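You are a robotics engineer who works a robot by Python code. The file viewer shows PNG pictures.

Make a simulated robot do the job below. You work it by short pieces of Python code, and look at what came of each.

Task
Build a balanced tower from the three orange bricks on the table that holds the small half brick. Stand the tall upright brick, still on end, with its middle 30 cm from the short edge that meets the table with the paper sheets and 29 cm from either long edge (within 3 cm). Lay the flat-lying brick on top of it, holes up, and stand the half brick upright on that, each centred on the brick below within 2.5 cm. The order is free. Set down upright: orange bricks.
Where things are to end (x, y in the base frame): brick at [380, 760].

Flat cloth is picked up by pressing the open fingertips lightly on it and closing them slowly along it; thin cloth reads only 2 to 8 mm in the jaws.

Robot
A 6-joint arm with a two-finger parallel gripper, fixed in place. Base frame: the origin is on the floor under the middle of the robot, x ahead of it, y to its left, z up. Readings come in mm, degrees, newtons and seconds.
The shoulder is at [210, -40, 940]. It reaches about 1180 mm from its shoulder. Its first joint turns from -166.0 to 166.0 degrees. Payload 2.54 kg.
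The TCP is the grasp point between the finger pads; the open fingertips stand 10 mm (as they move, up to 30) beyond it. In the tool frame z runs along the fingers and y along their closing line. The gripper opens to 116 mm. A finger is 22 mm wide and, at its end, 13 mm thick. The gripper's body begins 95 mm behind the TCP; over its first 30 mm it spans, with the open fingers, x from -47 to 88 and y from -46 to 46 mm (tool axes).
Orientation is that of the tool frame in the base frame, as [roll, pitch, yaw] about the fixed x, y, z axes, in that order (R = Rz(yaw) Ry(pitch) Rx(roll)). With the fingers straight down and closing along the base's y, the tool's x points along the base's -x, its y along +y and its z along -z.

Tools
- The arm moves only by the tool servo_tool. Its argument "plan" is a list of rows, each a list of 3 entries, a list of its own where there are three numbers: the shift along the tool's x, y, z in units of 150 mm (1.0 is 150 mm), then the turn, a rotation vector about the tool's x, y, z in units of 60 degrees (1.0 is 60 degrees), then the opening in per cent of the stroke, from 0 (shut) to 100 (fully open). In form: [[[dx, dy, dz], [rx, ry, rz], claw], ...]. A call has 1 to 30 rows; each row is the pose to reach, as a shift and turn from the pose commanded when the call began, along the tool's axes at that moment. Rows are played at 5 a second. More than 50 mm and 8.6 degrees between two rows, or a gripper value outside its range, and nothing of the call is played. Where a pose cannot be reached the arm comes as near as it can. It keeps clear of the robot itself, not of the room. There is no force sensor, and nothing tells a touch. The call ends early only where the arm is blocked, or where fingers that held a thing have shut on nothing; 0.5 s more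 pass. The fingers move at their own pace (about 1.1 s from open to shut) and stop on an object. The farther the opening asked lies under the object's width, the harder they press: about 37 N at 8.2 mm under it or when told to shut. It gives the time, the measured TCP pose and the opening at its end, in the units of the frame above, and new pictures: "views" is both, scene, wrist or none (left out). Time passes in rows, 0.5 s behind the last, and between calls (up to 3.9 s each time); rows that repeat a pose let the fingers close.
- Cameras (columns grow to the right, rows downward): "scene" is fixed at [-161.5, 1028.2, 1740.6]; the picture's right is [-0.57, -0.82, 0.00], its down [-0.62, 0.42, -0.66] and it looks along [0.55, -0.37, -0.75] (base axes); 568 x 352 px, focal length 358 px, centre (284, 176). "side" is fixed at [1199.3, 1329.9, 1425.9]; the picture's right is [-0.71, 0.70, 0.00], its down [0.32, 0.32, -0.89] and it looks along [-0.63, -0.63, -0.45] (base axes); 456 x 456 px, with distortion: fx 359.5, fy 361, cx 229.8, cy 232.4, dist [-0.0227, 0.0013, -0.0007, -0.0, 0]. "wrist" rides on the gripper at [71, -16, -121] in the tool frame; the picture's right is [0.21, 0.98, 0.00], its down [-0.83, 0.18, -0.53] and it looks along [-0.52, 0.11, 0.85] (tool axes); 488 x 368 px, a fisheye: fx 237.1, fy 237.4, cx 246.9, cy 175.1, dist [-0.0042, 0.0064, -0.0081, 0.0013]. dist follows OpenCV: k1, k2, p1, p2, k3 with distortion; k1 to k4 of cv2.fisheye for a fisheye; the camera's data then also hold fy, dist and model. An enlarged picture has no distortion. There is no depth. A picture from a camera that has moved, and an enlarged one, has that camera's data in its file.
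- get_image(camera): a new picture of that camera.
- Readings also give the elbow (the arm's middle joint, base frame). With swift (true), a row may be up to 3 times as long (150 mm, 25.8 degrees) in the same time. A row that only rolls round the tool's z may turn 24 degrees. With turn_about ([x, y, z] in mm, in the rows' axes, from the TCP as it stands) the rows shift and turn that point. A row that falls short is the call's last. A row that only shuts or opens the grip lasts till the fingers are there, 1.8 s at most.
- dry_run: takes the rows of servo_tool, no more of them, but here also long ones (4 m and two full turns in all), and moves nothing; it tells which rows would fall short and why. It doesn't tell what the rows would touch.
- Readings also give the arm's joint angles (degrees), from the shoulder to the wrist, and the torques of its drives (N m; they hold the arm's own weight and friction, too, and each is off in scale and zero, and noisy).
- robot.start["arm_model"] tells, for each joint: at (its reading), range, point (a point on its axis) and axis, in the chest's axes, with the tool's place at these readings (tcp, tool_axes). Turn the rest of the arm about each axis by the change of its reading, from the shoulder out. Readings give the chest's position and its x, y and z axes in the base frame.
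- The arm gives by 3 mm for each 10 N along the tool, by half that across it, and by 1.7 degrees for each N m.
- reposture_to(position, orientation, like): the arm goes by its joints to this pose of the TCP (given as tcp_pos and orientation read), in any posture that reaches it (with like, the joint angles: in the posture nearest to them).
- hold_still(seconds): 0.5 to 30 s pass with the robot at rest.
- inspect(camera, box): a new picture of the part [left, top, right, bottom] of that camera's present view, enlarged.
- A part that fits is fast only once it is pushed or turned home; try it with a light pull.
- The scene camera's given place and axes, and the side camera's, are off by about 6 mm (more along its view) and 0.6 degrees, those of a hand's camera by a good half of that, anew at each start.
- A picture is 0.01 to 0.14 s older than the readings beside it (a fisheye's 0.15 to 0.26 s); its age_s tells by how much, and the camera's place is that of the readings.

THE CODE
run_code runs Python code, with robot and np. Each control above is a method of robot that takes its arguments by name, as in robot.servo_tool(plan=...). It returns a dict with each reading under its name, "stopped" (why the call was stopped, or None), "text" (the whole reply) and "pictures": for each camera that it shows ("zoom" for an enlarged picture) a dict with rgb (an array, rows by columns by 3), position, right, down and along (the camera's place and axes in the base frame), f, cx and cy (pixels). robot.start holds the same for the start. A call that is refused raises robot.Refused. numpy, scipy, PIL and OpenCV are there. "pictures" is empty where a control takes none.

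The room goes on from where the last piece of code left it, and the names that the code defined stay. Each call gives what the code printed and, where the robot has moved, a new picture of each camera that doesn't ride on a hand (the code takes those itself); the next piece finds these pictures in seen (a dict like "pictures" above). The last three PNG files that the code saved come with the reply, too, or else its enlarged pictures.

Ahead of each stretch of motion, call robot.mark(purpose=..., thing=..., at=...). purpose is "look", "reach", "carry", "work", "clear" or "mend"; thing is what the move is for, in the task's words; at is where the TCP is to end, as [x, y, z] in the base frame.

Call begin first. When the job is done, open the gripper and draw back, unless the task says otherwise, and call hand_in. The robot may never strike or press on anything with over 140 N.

Request:
begin()

```text
The code runs in /workdir/runs/start0.
clock: 0.0
tcp_pos: [457.6, 59.5, 1201.6]
orientation: [179.9, 0.0, -180.0]
opening: 116.2
joint angles: [-22.1, -28.4, 0.0, 73.0, 0.1, 89.9, 22.1]
joint torques: [-0.63, -0.62, 0.29, -17.15, -0.09, 0.07, 0.03]
elbow: [12.3, -118.9, 1333.0]
chest position: [211.0, -0.7, 939.1]
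chest axes: [[1.0, 0.0, -0.0005], [0.0, 1.0, 0.0002], [0.0005, -0.0002, 1.0]]
at 0 s; pictures: scene, side
```

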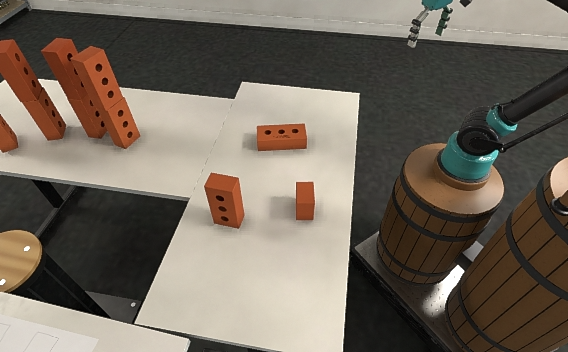

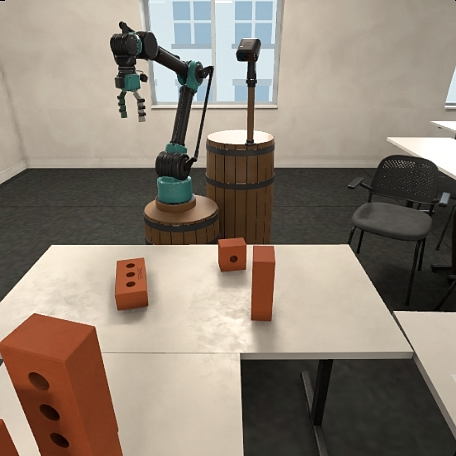

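```python
import pprint
s=robot.start
print(s.keys())
for k,v in s.items():
    if k!='pictures': print(k, v)
for k,p in s['pictures'].items():
    print(k,{a:(b if a!='rgb' else b.shape) for a,b in p.items()})
from PIL import Image
for k,p in s['pictures'].items():
    im=Image.fromarray(p['rgb']); im.resize((im.width*3,im.height*3),Image.LANCZOS).save(k+'_big.png')
w=robot.get_image(camera='wrist')
p=w['pictures']['wrist']
print({a:(b if a!='rgb' else b.shape) for a,b in p.items()})
im=Image.fromarray(p['rgb']); im.resize((im.width*3,im.height*3),Image.LANCZOS).save('wrist_big.png')
```

```text
dict_keys(['stopped', 'text', 'clock', 'tcp_pos', 'orientation', 'opening', 'joint angles', 'joint torques', 'elbow', 'chest position', 'chest axes', 'pictures', 'arm_model'])
stopped None
text clock: 0.0
tcp_pos: [457.6, 59.5, 1201.6]
orientation: [179.9, 0.0, -180.0]
opening: 116.2
joint angles: [-22.1, -28.4, 0.0, 73.0, 0.1, 89.9, 22.1]
joint torques: [-0.63, -0.62, 0.29, -17.15, -0.09, 0.07, 0.03]
elbow: [12.3, -118.9, 1333.0]
chest position: [211.0, -0.7, 939.1]
chest axes: [[1.0, 0.0, -0.0005], [0.0, 1.0, 0.0002], [0.0005, -0.0002, 1.0]]
clock 0.0
tcp_pos [457.6, 59.5, 1201.6]
orientation [179.9, 0.0, -180.0]
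opening 116.2
joint angles [-22.1, -28.4, 0.0, 73.0, 0.1, 89.9, 22.1]
joint torques [-0.63, -0.62, 0.29, -17.15, -0.09, 0.07, 0.03]
elbow [12.3, -118.9, 1333.0]
chest position [211.0, -0.7, 939.1]
chest axes [[1.0, 0.0, -0.0005], [0.0, 1.0, 0.0002], [0.0005, -0.0002, 1.0]]
arm_model {'at': [-22.13, -28.39, 0.0, 72.98, 0.07, 89.92, 22.1], 'range': [[-164.0, 164.0], [-52.0, 84.0], [0.0, 0.0], [28.0, 167.0], [-164.0, 164.0], [-115.0, 115.0], [-172.0, 172.0]], 'point': [[-0.4, -39.8, -159.2], [-0.4, -39.8, 0.8], [-59.3, -63.7, 118.3], [-196.7, -119.5, 392.4], [152.9, 22.7, 508.1], [245.6, 60.4, 508.1], [245.7, 60.5, 443.1]], 'axis': [[0.0005, -0.0002, -1.0], [0.0, 0.0, 0.0], [0.0, 0.0, 0.0], [0.0, 0.0, 0.0], [0.9264, 0.3767, 0.0003], [-0.3767, 0.9263, 0.0009], [0.0013, 0.0015, -1.0]], 'slides': [False, False, False, False, False, False, False], 'tcp': [245.9, 60.8, 263.1], 'tool_axes': [[-1.0, -0.0004, -0.0013], [-0.0004, 1.0, 0.0015], [0.0013, 0.0015, -1.0]]}
scene {'position': array([-161.5, 1028.2, 1740.6]), 'right': array([-0.5652, -0.825 ,  0.    ]), 'down': array([-0.6187,  0.4238, -0.6615]), 'along': array([ 0.5457, -0.3739, -0.7499]), 'f': 358.2, 'cx': 284.0, 'cy': 176.0, 'age_s': 0.018, 'rgb': (352, 568, 3)}
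wrist {'position': array([ 385.1,   44.5, 1323.3]), 'right': array([-2.154e-01,  9.765e-01, -4.000e-04]), 'down': array([0.8241, 0.182 , 0.5364]), 'along': array([ 0.5238,  0.1151, -0.8439]), 'f': 237.1, 'cx': 246.9, 'cy': 175.1, 'fy': 237.4, 'dist': array([-0.0042,  0.0064, -0.0081,  0.0013]), 'model': 'fisheye', 'age_s': 0.219, 'rgb': (368, 488, 3)}
side {'position': array([1199.3, 1329.9, 1425.9]), 'right': array([-0.7094,  0.7048,  0.    ]), 'down': array([ 0.3171,  0.3192, -0.893 ]), 'along': array([-0.6294, -0.6336, -0.45  ]), 'f': 359.5, 'cx': 229.8, 'cy': 232.4, 'fy': 361.0, 'dist': array([-0.0227,  0.0013, -0.0007, -0.    ,  0.    ]), 'model': 'radial', 'age_s': 0.032, 'rgb': (456, 456, 3)}
{'position': array([ 385.1,   44.5, 1323.3]), 'right': array([-2.154e-01,  9.765e-01, -4.000e-04]), 'down': array([0.8241, 0.182 , 0.5364]), 'along': array([ 0.5238,  0.1151, -0.8439]), 'f': 237.1, 'cx': 246.9, 'cy': 175.1, 'fy': 237.4, 'dist': array([-0.0042,  0.0064, -0.0081,  0.0013]), 'model': 'fisheye', 'age_s': 0.219, 'rgb': (368, 488, 3)}
at 0 s; pictures: scene_big.png, side_big.png, wrist_big.png
```

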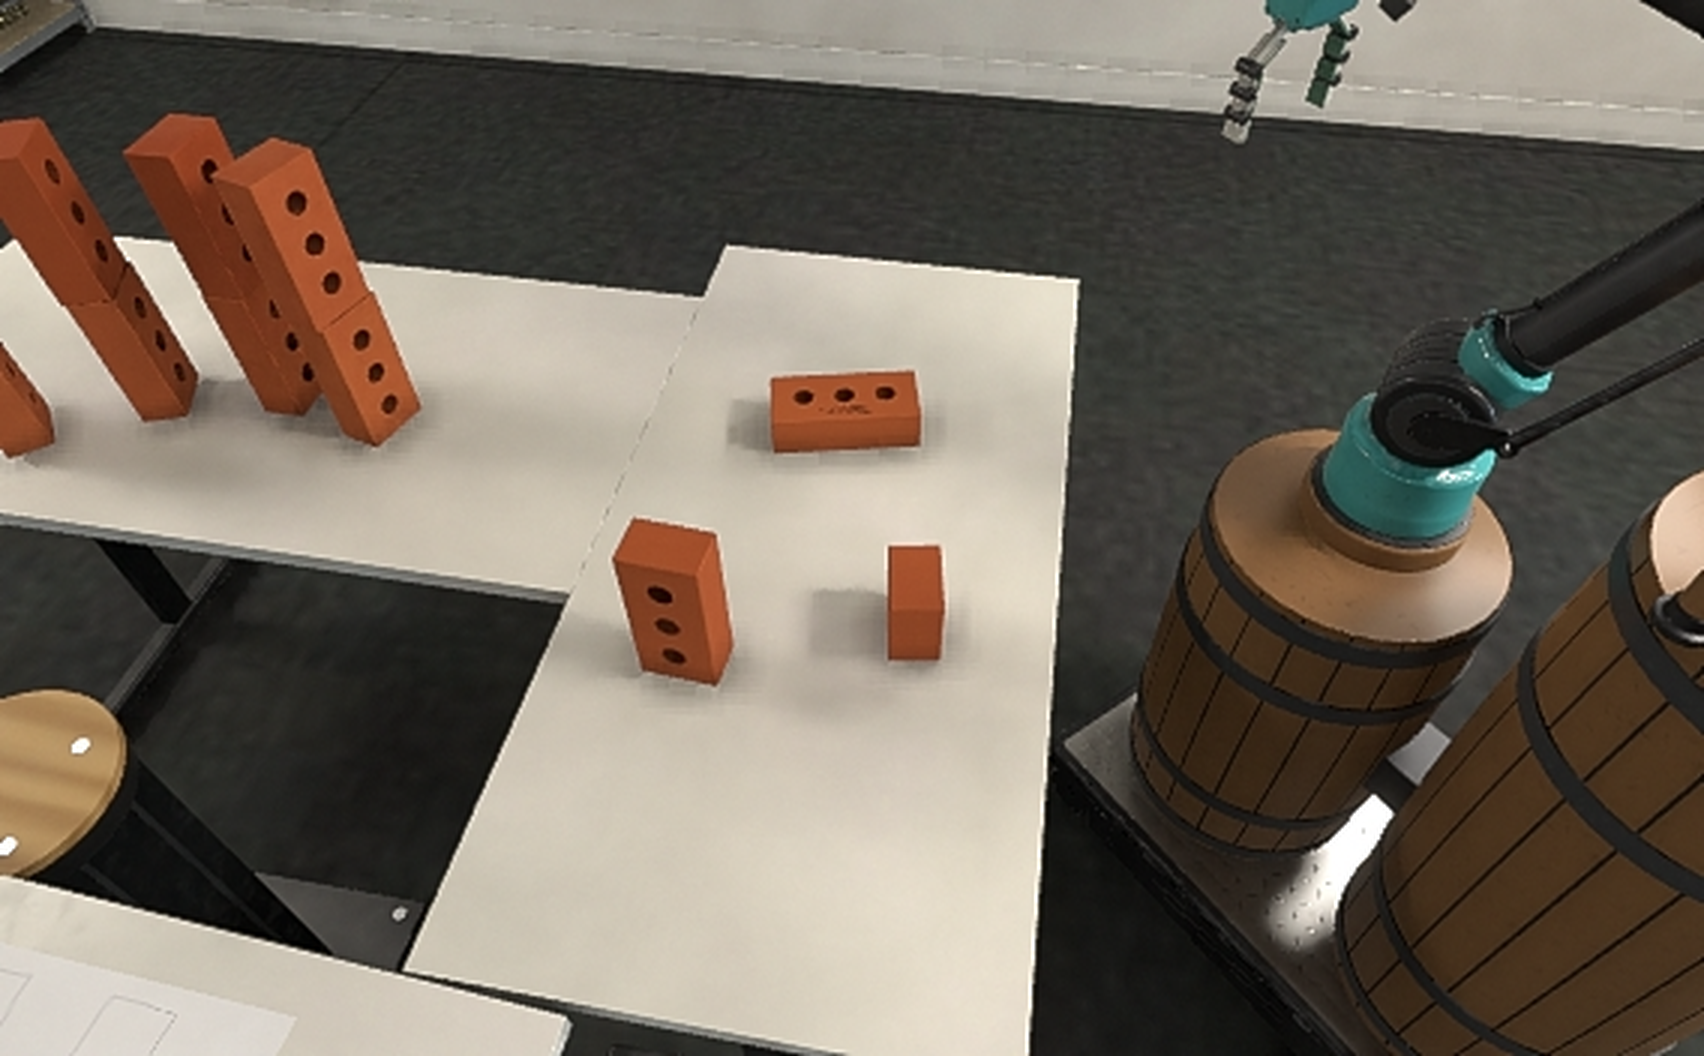

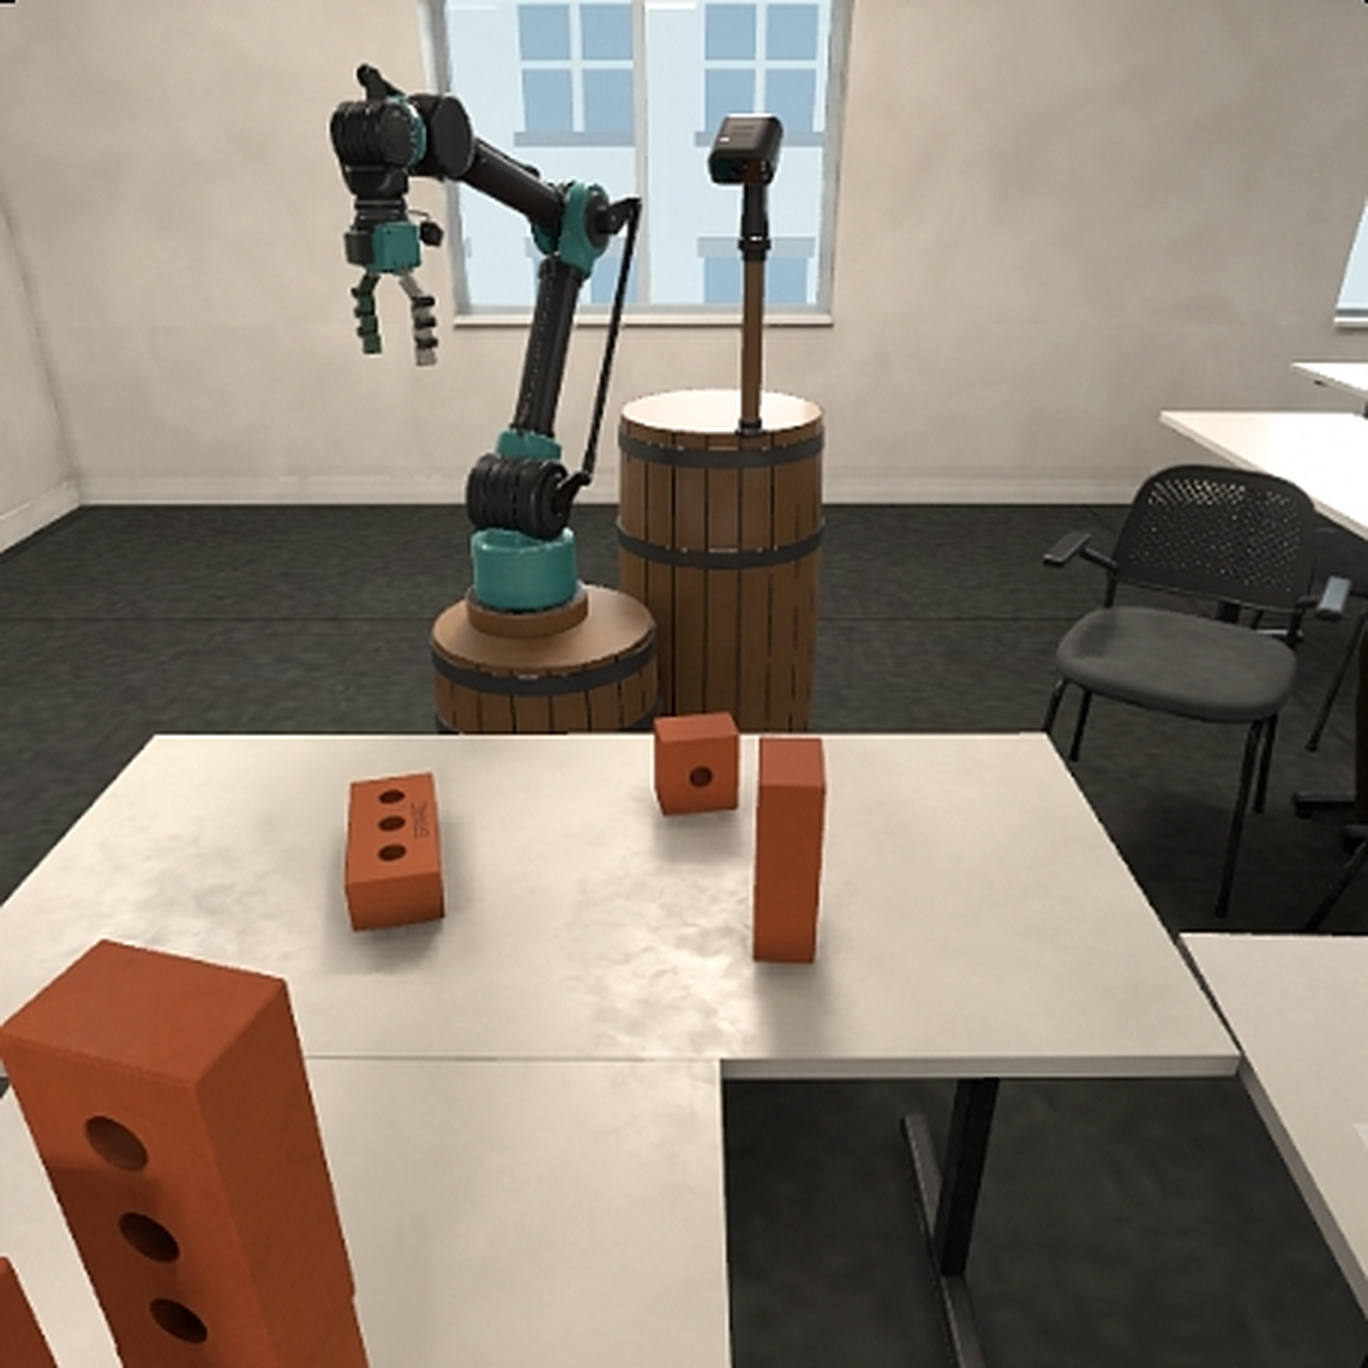

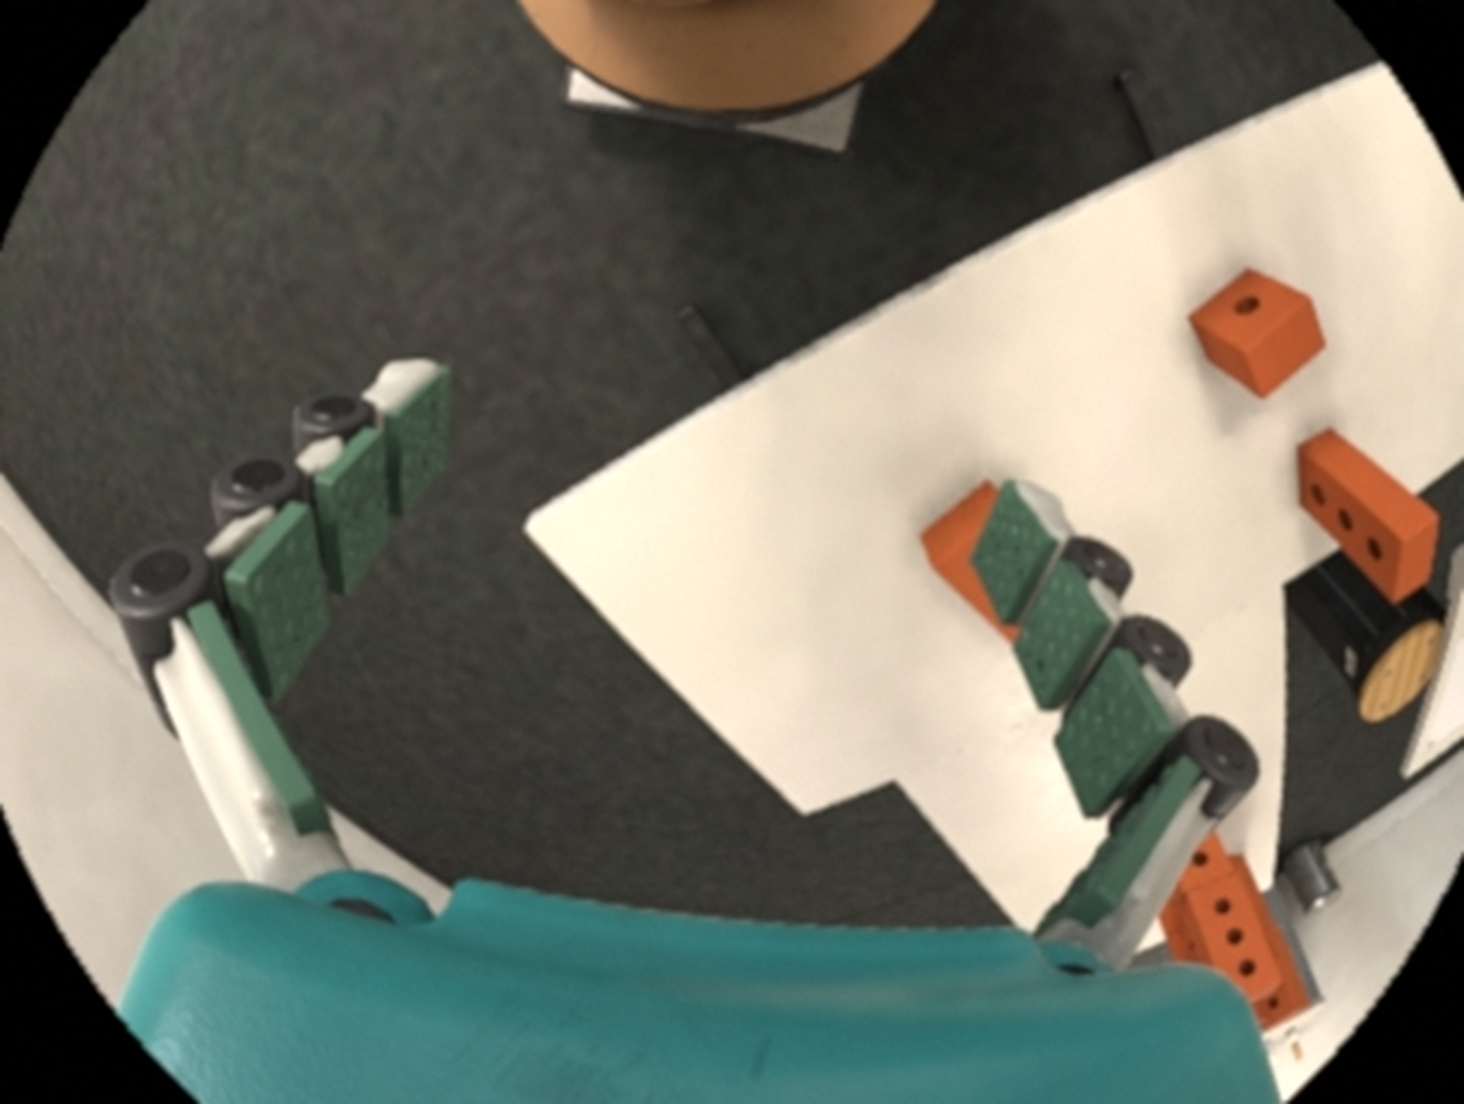

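```python
Z={}
def zoom(cam,box,name):
    r=robot.inspect(camera=cam,box=box)
    p=r['pictures']['zoom']; Z[name]=p
    print(name,{a:(b if a!='rgb' else b.shape) for a,b in p.items()})
    Image.fromarray(p['rgb']).save(name+'.png')
    return p
zoom('scene',[190,165,260,235],'sc_tall')
zoom('scene',[247,102,317,172],'sc_flat')
zoom('scene',[270,166,340,236],'sc_half')
```

```text
sc_tall {'position': array([-161.5, 1028.2, 1740.6]), 'right': array([-0.5652, -0.825 ,  0.    ]), 'down': array([-0.6187,  0.4238, -0.6615]), 'along': array([ 0.5457, -0.3739, -0.7499]), 'f': 1801.2, 'cx': 580.7, 'cy': 55.3, 'age_s': 0.018, 'rgb': (352, 568, 3)}
sc_flat {'position': array([-161.5, 1028.2, 1740.6]), 'right': array([-0.5652, -0.825 ,  0.    ]), 'down': array([-0.6187,  0.4238, -0.6615]), 'along': array([ 0.5457, -0.3739, -0.7499]), 'f': 1801.2, 'cx': 294.1, 'cy': 372.1, 'age_s': 0.018, 'rgb': (352, 568, 3)}
sc_half {'position': array([-161.5, 1028.2, 1740.6]), 'right': array([-0.5652, -0.825 ,  0.    ]), 'down': array([-0.6187,  0.4238, -0.6615]), 'along': array([ 0.5457, -0.3739, -0.7499]), 'f': 1801.2, 'cx': 178.4, 'cy': 50.3, 'age_s': 0.018, 'rgb': (352, 568, 3)}
at 0 s; pictures: sc_tall.png, sc_flat.png, sc_half.png
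```

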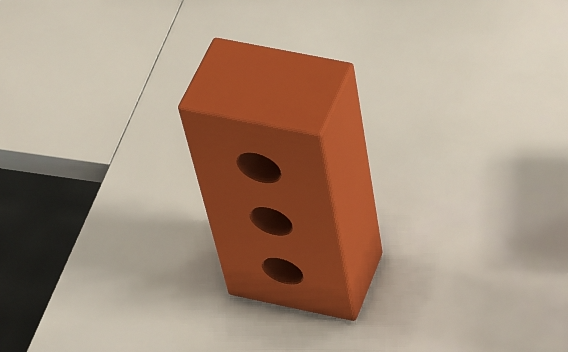

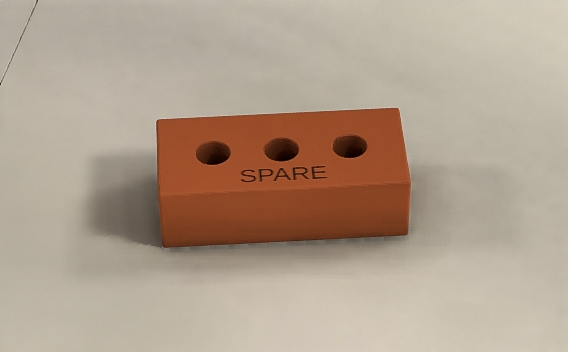

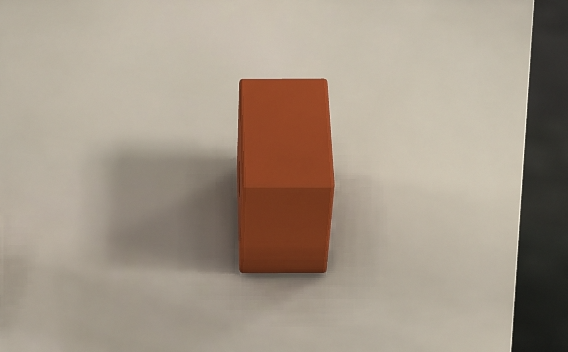

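```python
zoom('side',[220,240,306,326],'si_tall')
zoom('side',[93,245,169,321],'si_flat')
zoom('side',[194,216,270,292],'si_half')
```

```text
si_tall {'position': array([1199.3, 1329.9, 1425.9]), 'right': array([-0.7094,  0.7048,  0.    ]), 'down': array([ 0.3171,  0.3192, -0.893 ]), 'along': array([-0.6294, -0.6336, -0.45  ]), 'f': 1899.2, 'cx': 52.0, 'cy': -39.0, 'age_s': 0.032, 'rgb': (456, 456, 3)}
si_flat {'position': array([1199.3, 1329.9, 1425.9]), 'right': array([-0.7094,  0.7048,  0.    ]), 'down': array([ 0.3171,  0.3192, -0.893 ]), 'along': array([-0.6294, -0.6336, -0.45  ]), 'f': 2139.4, 'cx': 818.2, 'cy': -73.6, 'age_s': 0.032, 'rgb': (456, 456, 3)}
si_half {'position': array([1199.3, 1329.9, 1425.9]), 'right': array([-0.7094,  0.7048,  0.    ]), 'down': array([ 0.3171,  0.3192, -0.893 ]), 'along': array([-0.6294, -0.6336, -0.45  ]), 'f': 2153.4, 'cx': 214.7, 'cy': 98.9, 'age_s': 0.032, 'rgb': (456, 456, 3)}
at 0 s; pictures: si_tall.png, si_flat.png, si_half.png
```

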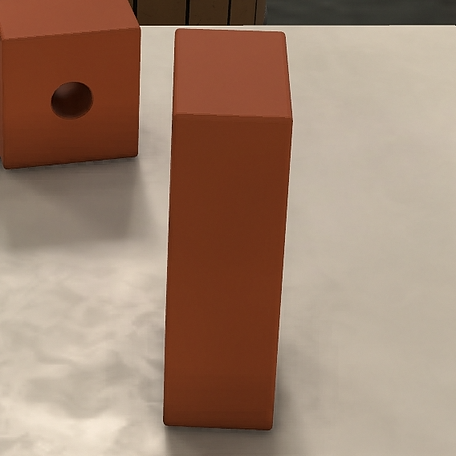

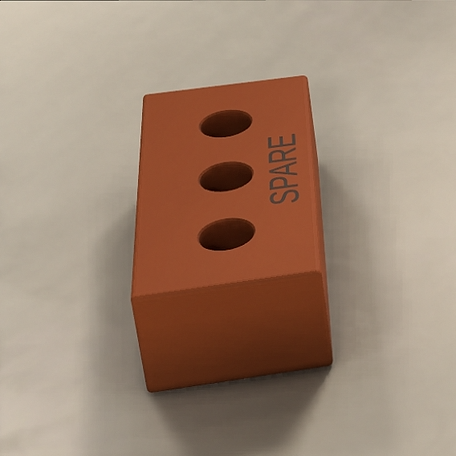

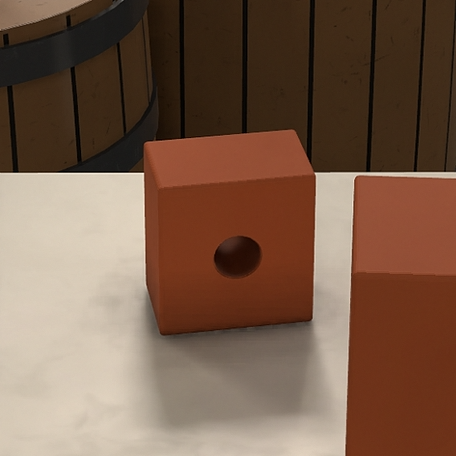

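```python
zoom('wrist',[380,75,460,145],'wr_half')
zoom('wrist',[410,135,488,210],'wr_tall')
zoom('wrist',[160,150,340,290],'wr_tab')
```

```text
wr_half {'position': array([ 385.1,   44.5, 1323.3]), 'right': array([-2.154e-01,  9.765e-01, -4.000e-04]), 'down': array([0.8241, 0.182 , 0.5364]), 'along': array([ 0.5238,  0.1151, -0.8439]), 'f': 635.2, 'cx': -402.5, 'cy': 498.2, 'age_s': 0.219, 'rgb': (488, 488, 3)}
wr_tall {'position': array([ 385.1,   44.5, 1323.3]), 'right': array([-2.154e-01,  9.765e-01, -4.000e-04]), 'down': array([0.8241, 0.182 , 0.5364]), 'along': array([ 0.5238,  0.1151, -0.8439]), 'f': 578.6, 'cx': -476.7, 'cy': 254.5, 'age_s': 0.219, 'rgb': (488, 488, 3)}
wr_tab {'position': array([ 385.1,   44.5, 1323.3]), 'right': array([-2.154e-01,  9.765e-01, -4.000e-04]), 'down': array([0.8241, 0.182 , 0.5364]), 'along': array([ 0.5238,  0.1151, -0.8439]), 'f': 558.8, 'cx': 234.6, 'cy': 119.0, 'age_s': 0.219, 'rgb': (488, 488, 3)}
at 0 s; pictures: wr_half.png, wr_tall.png, wr_tab.png
```

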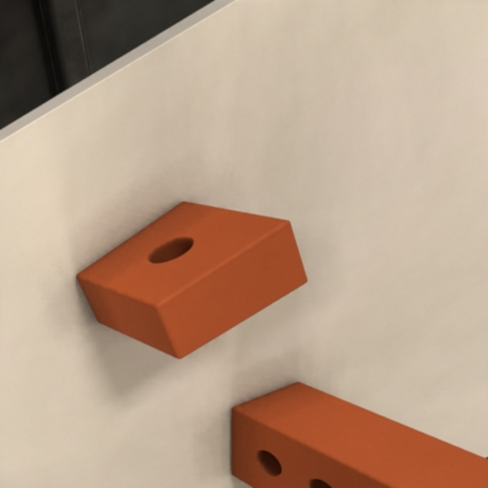

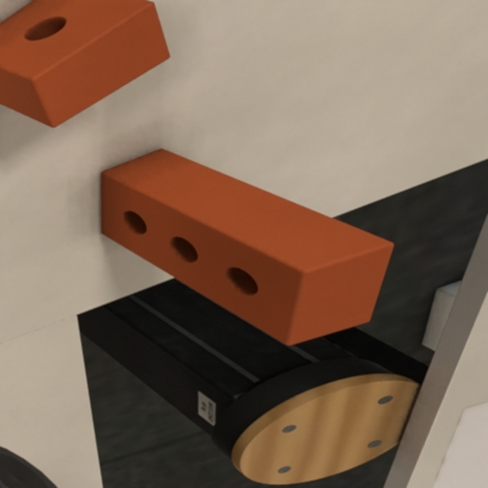

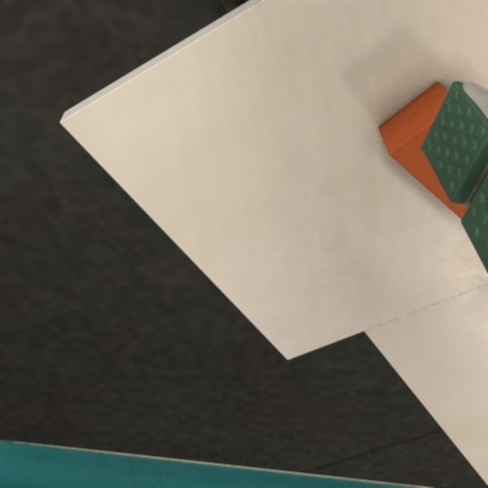

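```python
zoom('scene',[225,55,375,148],'sc_t12')
zoom('scene',[110,290,210,352],'sc_t3')
zoom('scene',[375,0,475,62],'sc_grip')
```

```text
sc_t12 {'position': array([-161.5, 1028.2, 1740.6]), 'right': array([-0.5652, -0.825 ,  0.    ]), 'down': array([-0.6187,  0.4238, -0.6615]), 'along': array([ 0.5457, -0.3739, -0.7499]), 'f': 1355.8, 'cx': 223.4, 'cy': 458.0, 'age_s': 0.018, 'rgb': (352, 568, 3)}
sc_t3 {'position': array([-161.5, 1028.2, 1740.6]), 'right': array([-0.5652, -0.825 ,  0.    ]), 'down': array([-0.6187,  0.4238, -0.6615]), 'along': array([ 0.5457, -0.3739, -0.7499]), 'f': 2033.7, 'cx': 988.0, 'cy': -647.2, 'age_s': 0.018, 'rgb': (352, 568, 3)}
sc_grip {'position': array([-161.5, 1028.2, 1740.6]), 'right': array([-0.5652, -0.825 ,  0.    ]), 'down': array([-0.6187,  0.4238, -0.6615]), 'along': array([ 0.5457, -0.3739, -0.7499]), 'f': 2033.7, 'cx': -516.5, 'cy': 999.2, 'age_s': 0.018, 'rgb': (352, 568, 3)}
at 0 s; pictures: sc_t12.png, sc_t3.png, sc_grip.png
```

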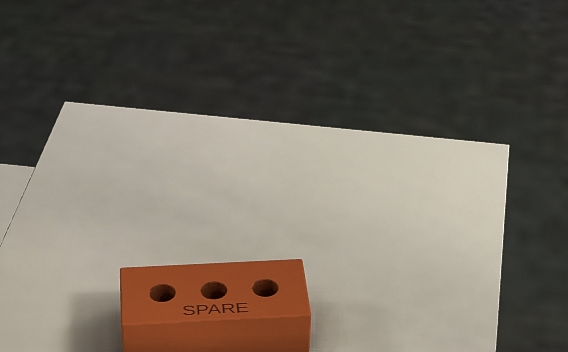

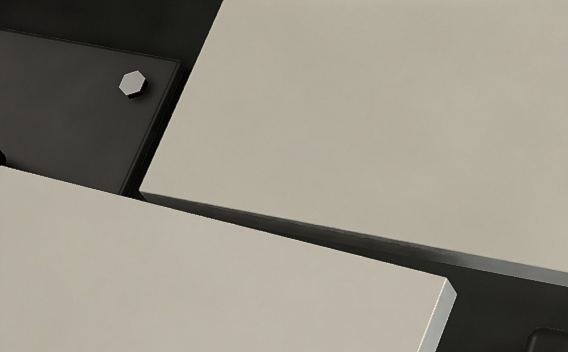

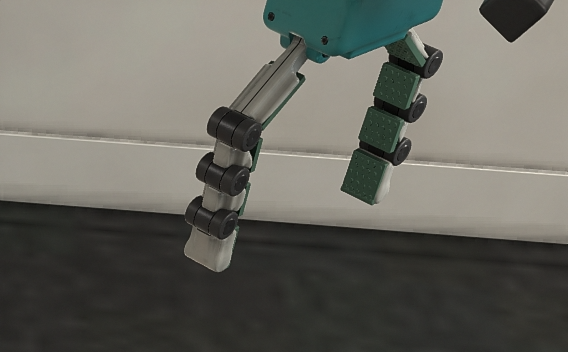

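```python
zoom('side',[14,210,90,286],'si_t2')
zoom('side',[310,230,450,370],'si_t34')
zoom('side',[90,50,170,130],'si_grip')
```

```text
si_t2 {'position': array([1199.3, 1329.9, 1425.9]), 'right': array([-0.7094,  0.7048,  0.    ]), 'down': array([ 0.3171,  0.3192, -0.893 ]), 'along': array([-0.6294, -0.6336, -0.45  ]), 'f': 2118.8, 'cx': 1283.0, 'cy': 134.9, 'age_s': 0.032, 'rgb': (456, 456, 3)}
si_t34 {'position': array([1199.3, 1329.9, 1425.9]), 'right': array([-0.7094,  0.7048,  0.    ]), 'down': array([ 0.3171,  0.3192, -0.893 ]), 'along': array([-0.6294, -0.6336, -0.45  ]), 'f': 1149.2, 'cx': -256.7, 'cy': 9.9, 'age_s': 0.032, 'rgb': (456, 456, 3)}
si_grip {'position': array([1199.3, 1329.9, 1425.9]), 'right': array([-0.7094,  0.7048,  0.    ]), 'down': array([ 0.3171,  0.3192, -0.893 ]), 'along': array([-0.6294, -0.6336, -0.45  ]), 'f': 2021.4, 'cx': 792.7, 'cy': 1029.8, 'age_s': 0.032, 'rgb': (456, 456, 3)}
at 0 s; pictures: si_t2.png, si_t34.png, si_grip.png
```

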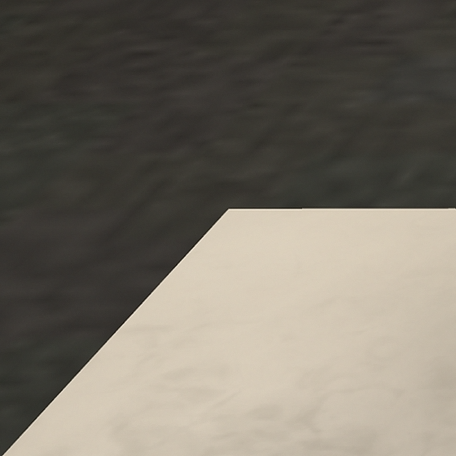

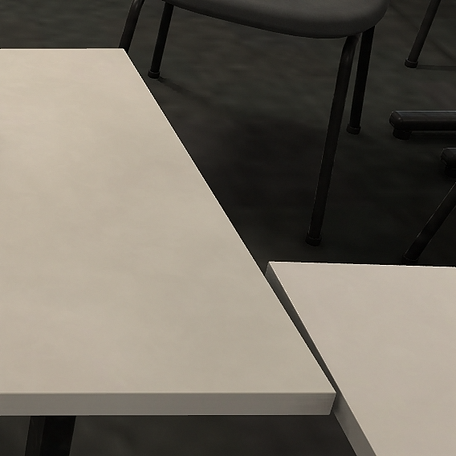

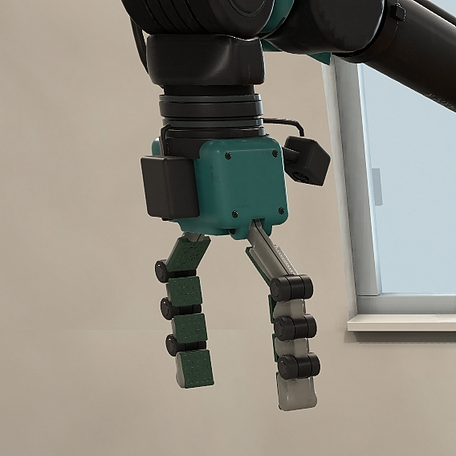

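```python
from scipy.spatial.transform import Rotation as Rot
from scipy.optimize import least_squares
def camR(p): 
    R=np.array([p['right'],p['down'],p['along']]).T
    u,_,vt=np.linalg.svd(R); return u@vt
def proj(p,X,corr=np.zeros(6)):
    R0=camR(p); R=R0@Rot.from_rotvec(np.radians(corr[3:])).as_matrix()
    c=np.array(p['position'])+R0@corr[:3]
    q=(np.atleast_2d(X)-c)@R
    return np.c_[p['f']*q[:,0]/q[:,2]+p['cx'],p['f']*q[:,1]/q[:,2]+p['cy']]
def corner(b,n,z0):
    # b: x,y,yaw(deg, direction 'scene left'), a (along yaw), w (across), h
    u=np.array([np.cos(np.radians(b[2])),np.sin(np.radians(b[2])),0]); v=np.array([-u[1],u[0],0])
    su,sv={'A':(1,-1),'B':(-1,-1),'C':(-1,1),'D':(1,1)}[n[0]]
    return np.array([b[0],b[1],z0+(0 if len(n)>1 else b[5])])+su*u*b[3]/2+sv*v*b[4]/2
obs=[]
def add(img,obj,d):
    for n,uv in d.items(): obs.append((img,obj,n,np.array(uv,float)))
add('sc_tall','tall',dict(A=(215,37),B=(354,63),C=(321,136),D=(178,106),D_=(229,294),C_=(355,321),B_=(383,254)))
add('si_tall','tall',dict(A=(172,114),D=(293,118),C=(285,31),B=(175,28),A_=(163,426),D_=(273,431)))
add('wr_tall','tall',dict(B_=(101,172),C_=(161,149),A_=(101,232),B=(303,272),C=(395,243),D=(370,321),A=(290,346)))
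add('sc_flat','flat',dict(A=(157,119),B=(399,107),C=(411,182),D=(160,195),D_=(163,248),C_=(408,235)))
add('si_flat','flat',dict(A=(131,297),D=(326,271),C=(307,75),B=(143,95),A_=(148,392),D_=(333,364)))
add('wr_tab','flat',dict(B_=(378,127),B=(388,152),C_=(438,81)))
add('sc_half','half',dict(A=(239,79),B=(328,78),C=(334,187),D=(244,188),D_=(240,273),C_=(327,272)))
add('si_half','half',dict(A=(158,188),D=(315,174),C=(296,129),B=(144,142),A_=(161,335),D_=(313,320),B_=(147,285)))
add('wr_half','half',dict(B_=(75,276),C_=(184,201),C=(290,220),D=(308,281),A=(180,359),B=(158,305),A_=(98,322)))
add('sc_t12','table',dict(A_=(65,101),B_=(509,145)))
add('sc_t3','table',dict(D_=(139,190)))
add('si_t2','table',dict(B_=(228,209)))
add('si_t34','table',dict(C_=(124,48),D_=(336,392)))
add('wr_tab','table',dict(B_=(60,122),A_=(288,360)))
tcp0=np.array(s['tcp_pos']); R0t=Rot.from_euler('xyz',s['orientation'],degrees=True).as_matrix()
fix=[('sc_grip',tcp0+R0t@[0,-58,10],(358,198)),('si_grip',tcp0+R0t@[0,-58,10],(200,386)),
     ('sc_grip',tcp0+R0t@[0,63,10],(204,266)),('si_grip',tcp0+R0t@[0,63,10],(298,409))]
def unpack(x):
    return dict(sc=x[0:6],si=x[6:12],wr=x[12:18],z=x[18],tall=x[19:25],flat=x[25:31],half=x[31:37],table=np.r_[x[37:42],0])
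def res(x,wf=1/4):
    P=unpack(x); r=[]
    for img,o,n,uv in obs:
        r+=list((proj(Z[img],corner(P[o],n,P['z']),P[img[:2]])[0]-uv)/1.2)
    for img,X,uv in fix:
        r+=list((proj(Z[img],X,P[img[:2]])[0]-uv)*wf)
    for c,k in (('sc',1),('si',1),('wr',.6)):
        r+=list(P[c]/(k*np.array([4,4,8,.4,.4,.4])))
    return np.array(r)
x0=np.r_[np.zeros(18),740, 550,700,45,90,60,200, 750,350,45,200,90,60, 380,500,50,60,90,95, 550,550,45,580,1200]
np.set_printoptions(precision=2,suppress=True,linewidth=160)
for wf in (0,1/4):
    sol=least_squares(res,x0,args=(wf,)); P=unpack(sol.x)
    sd=np.sqrt(np.diag(np.linalg.inv(sol.jac.T@sol.jac)))
    print(wf,sol.cost); S=unpack(sd)
    for k in P: print(k,P[k],'+-',S[k])
    print(res(sol.x,1)[-26:-18])
print(sol.fun[:-26])
```

```text
0 32.88721790741771
sc [  1.43  -1.51 -13.79   0.12   0.11   0.57] +- [3.05 2.67 5.04 0.08 0.12 0.12]
si [-0.58  0.66  6.42  0.02  0.18  0.18] +- [3.12 3.1  5.3  0.09 0.13 0.08]
wr [ 0.45  0.31  4.67  0.03  0.22 -0.06] +- [2.25 2.16 3.25 0.12 0.12 0.12]
z 727.3079518493886 +- 3.323858046893703
tall [523.1  785.12  40.98  90.57  59.03 198.92] +- [2.52 2.71 0.24 0.59 0.42 0.89]
flat [737.04 417.34  59.16 198.62  92.27  58.33] +- [2.87 2.3  0.19 0.97 0.58 0.52]
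half [406.73 548.55  54.94  58.22  91.31  98.89] +- [2.55 2.3  0.27 0.52 0.51 0.58]
table [ 586.5   546.12   45.    580.01 1201.03    0.  ] +- [2.68 2.5  0.14 2.62 4.78 0.  ]
[ -9.11  -5.74  -4.39  -1.18  -2.16 -11.24  -6.55  -3.32]
0.25 35.98198962895192
sc [  1.    -4.52 -13.38   0.12   0.06   0.47] +- [2.87 2.13 4.17 0.08 0.11 0.11]
si [-0.68  0.05  4.51  0.04  0.09  0.14] +- [3.02 2.38 5.01 0.08 0.11 0.07]
wr [ 0.08  2.71  4.91 -0.07  0.25 -0.09] +- [1.79 1.68 1.69 0.11 0.11 0.11]
z 729.394565866962 +- 2.219657349498405
tall [525.4  785.03  41.1   90.54  59.   198.79] +- [1.75 2.57 0.23 0.58 0.41 0.86]
flat [739.85 417.8   59.27 198.58  92.2   58.31] +- [1.79 1.83 0.17 0.92 0.56 0.51]
half [409.46 548.31  55.04  58.2   91.21  98.85] +- [1.48 1.98 0.26 0.52 0.49 0.55]
table [ 589.07  546.13   45.1   579.89 1200.56    0.  ] +- [1.7  2.18 0.12 2.46 4.42 0.  ]
[-4.57  0.53  0.69  1.09  2.18 -4.92 -1.66 -0.96]
[-0.01 -0.67 -0.12 -0.4   0.33 -0.4   0.07  1.05 -0.55  0.56 -0.29  0.64 -0.63 -1.81  1.19  0.2  -0.86  0.29 -0.3  -0.05  0.33 -0.44  0.43 -0.44 -1.01 -0.57
 -0.23 -0.28  0.99 -0.98  0.02  1.1   1.23  0.19 -0.09 -0.    0.26 -0.06 -1.61 -0.42  0.13 -0.01 -0.43 -0.09  0.21  0.56 -0.34  0.63  0.8   0.69  0.08  0.68
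  0.38  0.91 -2.88 -0.35  0.16 -0.39 -0.26 -0.04  0.25  0.28  1.27 -0.2  -0.24 -0.41  0.44  1.39  0.04 -0.98  1.78 -0.29 -0.69  0.47  0.46 -0.64  0.02 -1.42
  0.64  0.77 -0.96  1.58  0.89  0.58  0.78  0.93 -0.79  0.08  0.21 -0.31  0.21  0.4  -0.28  0.62 -0.12 -0.59  0.04 -0.73 -0.67 -0.37  0.2   0.05  0.57  0.25
 -0.15  0.36 -1.23  0.83  0.21  0.24 -0.16 -0.83 -0.11 -0.7  -0.08 -0.32  0.26 -0.66 -0.05  0.03  0.5  -0.72  0.57  0.32 -0.01 -0.2 ]
at 0 s; pictures: none, as the robot has not moved
```

```python
from scipy.interpolate import BSpline
P0=P
def Rtool(a): return Rot.from_euler('xyz',[180,0,180+a],degrees=True).as_matrix()
cmd=dict(p=tcp0.copy(),R=Rtool(0),a=0.0,g=100.0)
def rows_for(poses):
    out=[]
    for p,a,g in poses:
        d=cmd['R'].T@(np.array(p)-cmd['p'])/150
        rv=np.degrees(Rot.from_matrix(cmd['R'].T@Rtool(a)).as_rotvec())/60
        out.append([[float(v) for v in d],[float(v) for v in rv],float(g)])
    return out
def curve(ctrl,a1,g1=None,vmax=46,acc=13,dec=9,turn=(0,.85),grip=(0,.7),p0=None,a0=None,g0=None):
    p0=cmd['p'] if p0 is None else p0; a0=cmd['a'] if a0 is None else a0; g0=cmd['g'] if g0 is None else g0
    g1=g0 if g1 is None else g1
    C=np.array([p0]+list(ctrl),float); k=min(2,len(C)-1)
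    t=np.r_[np.zeros(k),np.linspace(0,1,len(C)-k+1),np.ones(k)]
    X=BSpline(t,C,k)(np.linspace(0,1,2000)); S=np.r_[0,np.cumsum(np.linalg.norm(np.diff(X,axis=0),axis=1))]; L=S[-1]
    for n in range(1,80):
        i=np.arange(n); v=np.minimum(np.minimum(acc*(i+.6),dec*(n-i-.5)),vmax)
        if v.sum()>=L: break
    sv=np.cumsum(v)/v.sum()
    def sm(f,r): 
        u=np.clip((f-r[0])/(r[1]-r[0]),0,1); return u*u*(3-2*u)
    return [(np.array([np.interp(f*L,S,X[:,j]) for j in range(3)]),a0+(a1-a0)*sm(f,turn),g0+(g1-g0)*sm(f,grip)) for f in sv]
log=[]
def play(poses,views='none'):
    r=robot.servo_tool(plan=rows_for(poses),views=views)
    p,a,g=poses[-1]
    cmd.update(p=np.array(p,float),R=Rtool(a),a=a,g=g)
    log.append(r); print('cmd',cmd['p'],a,g,'| stopped:',r['stopped']); print(r['text'])
    return r
def show(poses):
    for p,a,g in poses: print(p,round(a,1),round(g,1))
def ray(p,uv,corr=np.zeros(6)):
    R0=camR(p); R=R0@Rot.from_rotvec(np.radians(corr[3:])).as_matrix()
    return np.array(p['position'])+R0@corr[:3], R@np.array([(uv[0]-p['cx'])/p['f'],(uv[1]-p['cy'])/p['f'],1])
def onz(p,uv,z,corr=np.zeros(6)):
    c,d=ray(p,uv,corr); return c+d*(z-c[2])/d[2]
print('nearest other stack',onz(s['pictures']['scene'],(140,136),729,P['sc']))
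path1=curve([[525.4,785,1150],[525.4,785,975]],41.1)
show(path1); print(len(path1))
print(robot.dry_run(plan=rows_for(path1))['text'])
key=[([525,785,975],41,100),([525,785,895],41,100),([378,759,895],45,100),([378,759,1000],45,100),([740,418,860],59,100),([740,418,762],59,100),([378,759,1000],45,100),([409,548,800],55,100),([378,759,1060],45,100),([378,759,1180],45,100)]
print(robot.dry_run(plan=rows_for(key))['text'])
```

```text
nearest other stack [1119.63  888.01  729.  ]
[ 458.31   67.08 1201.06] 0.0 100.0
[ 460.2    87.27 1199.56] 0.2 100.0
[ 463.26  120.08 1196.97] 0.9 100.0
[ 467.43  164.7  1193.12] 2.7 100.0
[ 471.6   209.29 1188.86] 5.2 100.0
[ 475.76  253.83 1184.13] 8.3 100.0
[ 479.92  298.31 1178.88] 11.8 100.0
[ 484.07  342.72 1173.05] 15.7 100.0
[ 488.21  387.03 1166.53] 19.7 100.0
[ 492.34  431.23 1159.23] 23.8 100.0
[ 496.45  475.26 1151.01] 27.7 100.0
[ 500.55  519.07 1141.67] 31.4 100.0
[ 504.61  562.57 1130.96] 34.7 100.0
[ 508.64  605.61 1118.53] 37.5 100.0
[ 512.59  647.93 1103.82] 39.5 100.0
[ 516.43  689.02 1085.98] 40.8 100.0
[ 520.05  727.8  1063.55] 41.1 100.0
[ 522.87  757.88 1038.06] 41.1 100.0
[ 524.53  775.68 1013.09] 41.1 100.0
[525.22 783.13 992.47] 41.1 100.0
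[525.39 784.88 979.4 ] 41.1 100.0
[525.4 785.  975. ] 41.1 100.0
22
every row is in reach
would fall short: row 10 (row 10: the arm is stretched; short by 46.0 mm and 0.0 degrees; no clear posture reaches the last pose from here; it does with the tool turned by [30.0, 0.0, 0.0] degrees about the base axes)
at 0 s; pictures: scene, side
```

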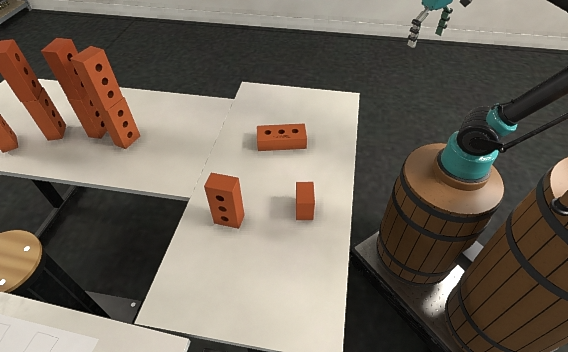

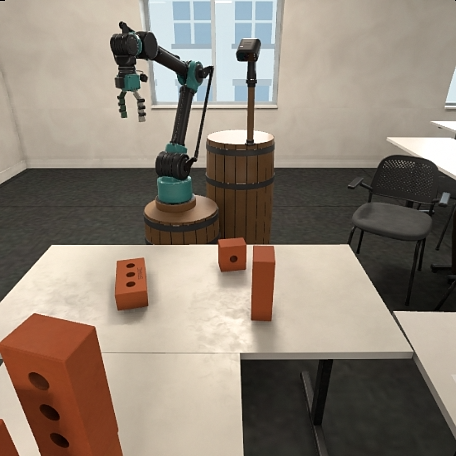

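```python
def ext(p): return np.linalg.norm(np.array(p)+[0,0,245]-[210.6,-40.5,940])
path1=curve([[474,722,1075],[506.5,768.5,958]],41.1)
print(len(path1),max(ext(p) for p,_,_ in path1))
d=robot.dry_run(plan=rows_for(path1))['text']; print(d)
assert 'every row' in d
robot.mark(purpose='reach',thing='tall upright brick',at=[525,785,895])
r=play(path1,'wrist')
def big(p,name,k=3):
    im=Image.fromarray(p['rgb']); im.resize((im.width*k,im.height*k),Image.LANCZOS).save(name+'.png')
big(r['pictures']['wrist'],'w',2)
zoom('wrist',[120,50,400,330],'wr_tall2')
zoom('side',[205,170,305,270],'si_grip2')
```

```text
21 900.670200461856
every row is in reach
cmd [506.5 768.5 958. ] 41.1 100.0 | stopped: None
clock: 5.2
tcp_pos: [506.5, 769.3, 960.3]
orientation: [-180.0, 0.1, -138.9]
opening: 116.2
joint angles: [-69.9, 55.1, 0.0, 88.1, 0.0, 89.9, 28.7]
joint torques: [-1.33, -39.01, 0.69, -17.7, -0.06, -0.1, -0.03]
elbow: [334.9, 301.5, 1196.2]
joints allow a turn about the tool's z of: [140.0, -200.0]
chest position: [210.8, 2.7, 939.9]
chest axes: [[1.0, 0.0, -0.0007], [0.0, 1.0, -0.0021], [0.0007, 0.0021, 1.0]]
wr_tall2 {'position': array([ 462.7,  711.8, 1081.7]), 'right': array([-0.8 ,  0.59, -0.  ]), 'down': array([0.5 , 0.68, 0.53]), 'along': array([ 0.32,  0.43, -0.85]), 'f': 297.4, 'cx': 212.7, 'cy': 208.7, 'age_s': 0.205, 'rgb': (488, 488, 3)}
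si_grip2 {'position': array([1199.3, 1329.9, 1425.9]), 'right': array([-0.71,  0.7 ,  0.  ]), 'down': array([ 0.32,  0.32, -0.89]), 'along': array([-0.63, -0.63, -0.45]), 'f': 1636.9, 'cx': 113.0, 'cy': 284.1, 'age_s': 0.018, 'rgb': (456, 456, 3)}
at 5 s; pictures: scene, side, w.png, wr_tall2.png, si_grip2.png
```

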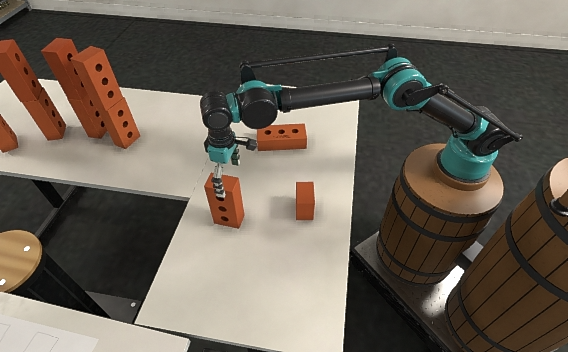

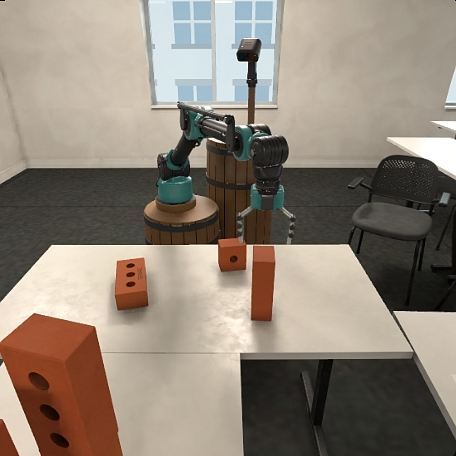

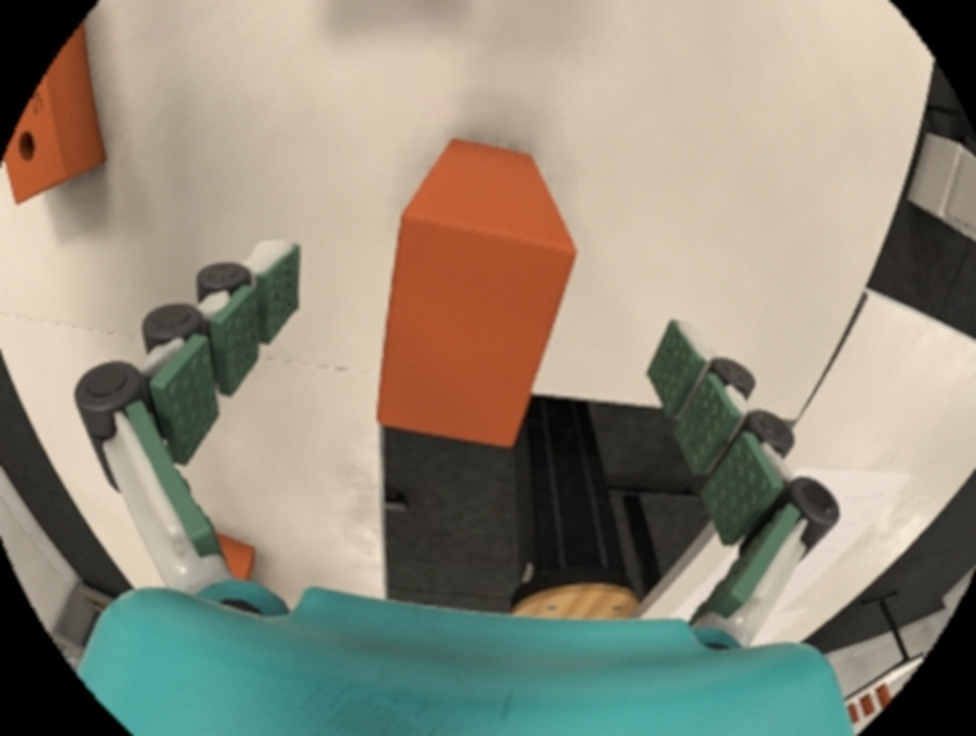

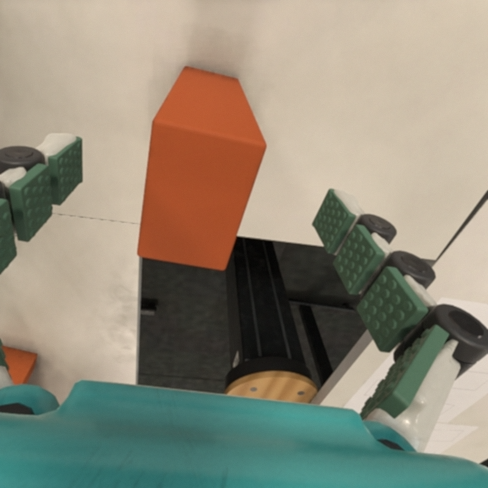

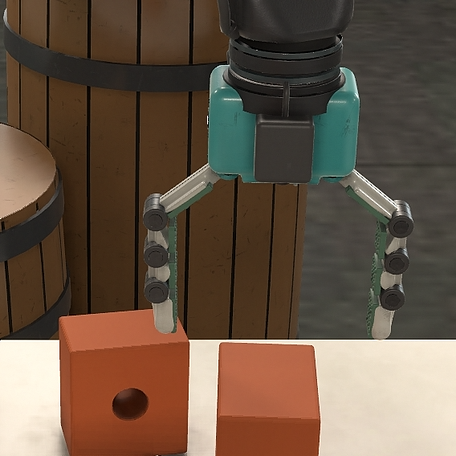

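```python
add('wr_tall2','tall',dict(B=(152,121),C=(267,144),D=(226,270),A=(137,256),B_=(185,66),C_=(238,79)))
tcp1=np.array(r['tcp_pos']); R1t=Rot.from_euler('xyz',r['orientation'],degrees=True).as_matrix()
fix+= [('si_grip2',tcp1+R1t@[-11,-58,10],(177,333)),('si_grip2',tcp1+R1t@[-11,58,10],(370,338)),
       ('wr_tall2',tcp1+R1t@[11,-58,10],(83,137)),('wr_tall2',tcp1+R1t@[-11,-58,10],(82,178)),
       ('wr_tall2',tcp1+R1t@[11,58,10],(330,188)),('wr_tall2',tcp1+R1t@[-11,58,10],(312,224))]
def fit(x0,wf=1/3):
    global P,sol
    sol=least_squares(res,x0,args=(wf,)); P=unpack(sol.x)
    sd=np.sqrt(np.diag(np.linalg.inv(sol.jac.T@sol.jac)))
    print(wf,sol.cost); S=unpack(sd)
    for k in P: print(k,P[k],'+-',S[k])
    print(res(sol.x,1)[-18-2*len(fix):-18])
fit(sol.x,0); fit(sol.x)
zoom('scene',[180,140,270,230],'sc_grip2')
```

```text
0 37.83425203581122
sc [-0.02 -4.12 -9.15  0.12  0.09  0.59] +- [2.42 2.34 2.69 0.08 0.12 0.11]
si [-1.81 -0.31  9.08  0.02  0.19  0.19] +- [2.84 2.98 3.99 0.09 0.11 0.07]
wr [ 2.99  0.3   7.1  -0.15  0.27  0.05] +- [1.64 1.9  2.72 0.1  0.09 0.09]
z 730.2668363182786 +- 3.051172641723062
tall [525.24 784.95  41.1   90.2   58.85 198.07] +- [2.04 1.87 0.21 0.52 0.36 0.62]
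flat [738.04 418.92  59.14 197.7   91.8   58.06] +- [2.65 1.97 0.17 0.76 0.49 0.48]
half [409.35 549.43  54.94  57.95  90.81  98.28] +- [1.92 1.63 0.26 0.49 0.41 0.47]
table [ 588.21  547.18   44.99  577.32 1195.17    0.  ] +- [2.33 1.99 0.12 1.89 2.97 0.  ]
[-2.35 -4.76 -3.95 -1.13  4.22 -9.87 -5.88 -3.22 -3.82  0.12 -3.68  1.04 -4.99  4.89 -3.13  7.52 -4.77  3.86 -4.22  3.92]
0.3333333333333333 42.9715448716519
sc [ -0.82  -6.36 -11.89   0.12   0.07   0.59] +- [2.12 1.63 1.62 0.07 0.1  0.07]
si [-3.76 -0.39  4.21  0.02  0.18  0.19] +- [1.86 1.73 2.04 0.08 0.09 0.06]
wr [ 0.93  2.31  6.66 -0.2   0.28  0.07] +- [0.61 0.69 0.93 0.08 0.06 0.06]
z 730.7763412901433 +- 1.0053011797619844
tall [528.   785.19  41.09  90.45  59.01 198.58] +- [0.7  0.69 0.19 0.47 0.33 0.46]
flat [741.36 418.19  59.13 198.26  92.02  58.25] +- [0.93 0.79 0.15 0.65 0.46 0.46]
half [411.77 548.96  54.95  58.12  91.04  98.5 ] +- [0.66 0.65 0.24 0.48 0.37 0.43]
table [ 591.08  546.84   45.    578.99 1198.42    0.  ] +- [0.91 0.93 0.09 1.5  1.8  0.  ]
[-2.3   1.2   1.1   1.3   4.59 -3.8  -0.91 -0.73 -0.78  0.05 -1.57  0.94  0.06  0.33  1.54  3.18 -0.92 -0.52 -0.61 -0.26]
sc_grip2 {'position': array([-161.5, 1028.2, 1740.6]), 'right': array([-0.57, -0.82,  0.  ]), 'down': array([-0.62,  0.42, -0.66]), 'along': array([ 0.55, -0.37, -0.75]), 'f': 1401.0, 'cx': 514.8, 'cy': 140.8, 'age_s': 0.037, 'rgb': (352, 568, 3)}
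at 5 s; pictures: sc_grip2.png
```

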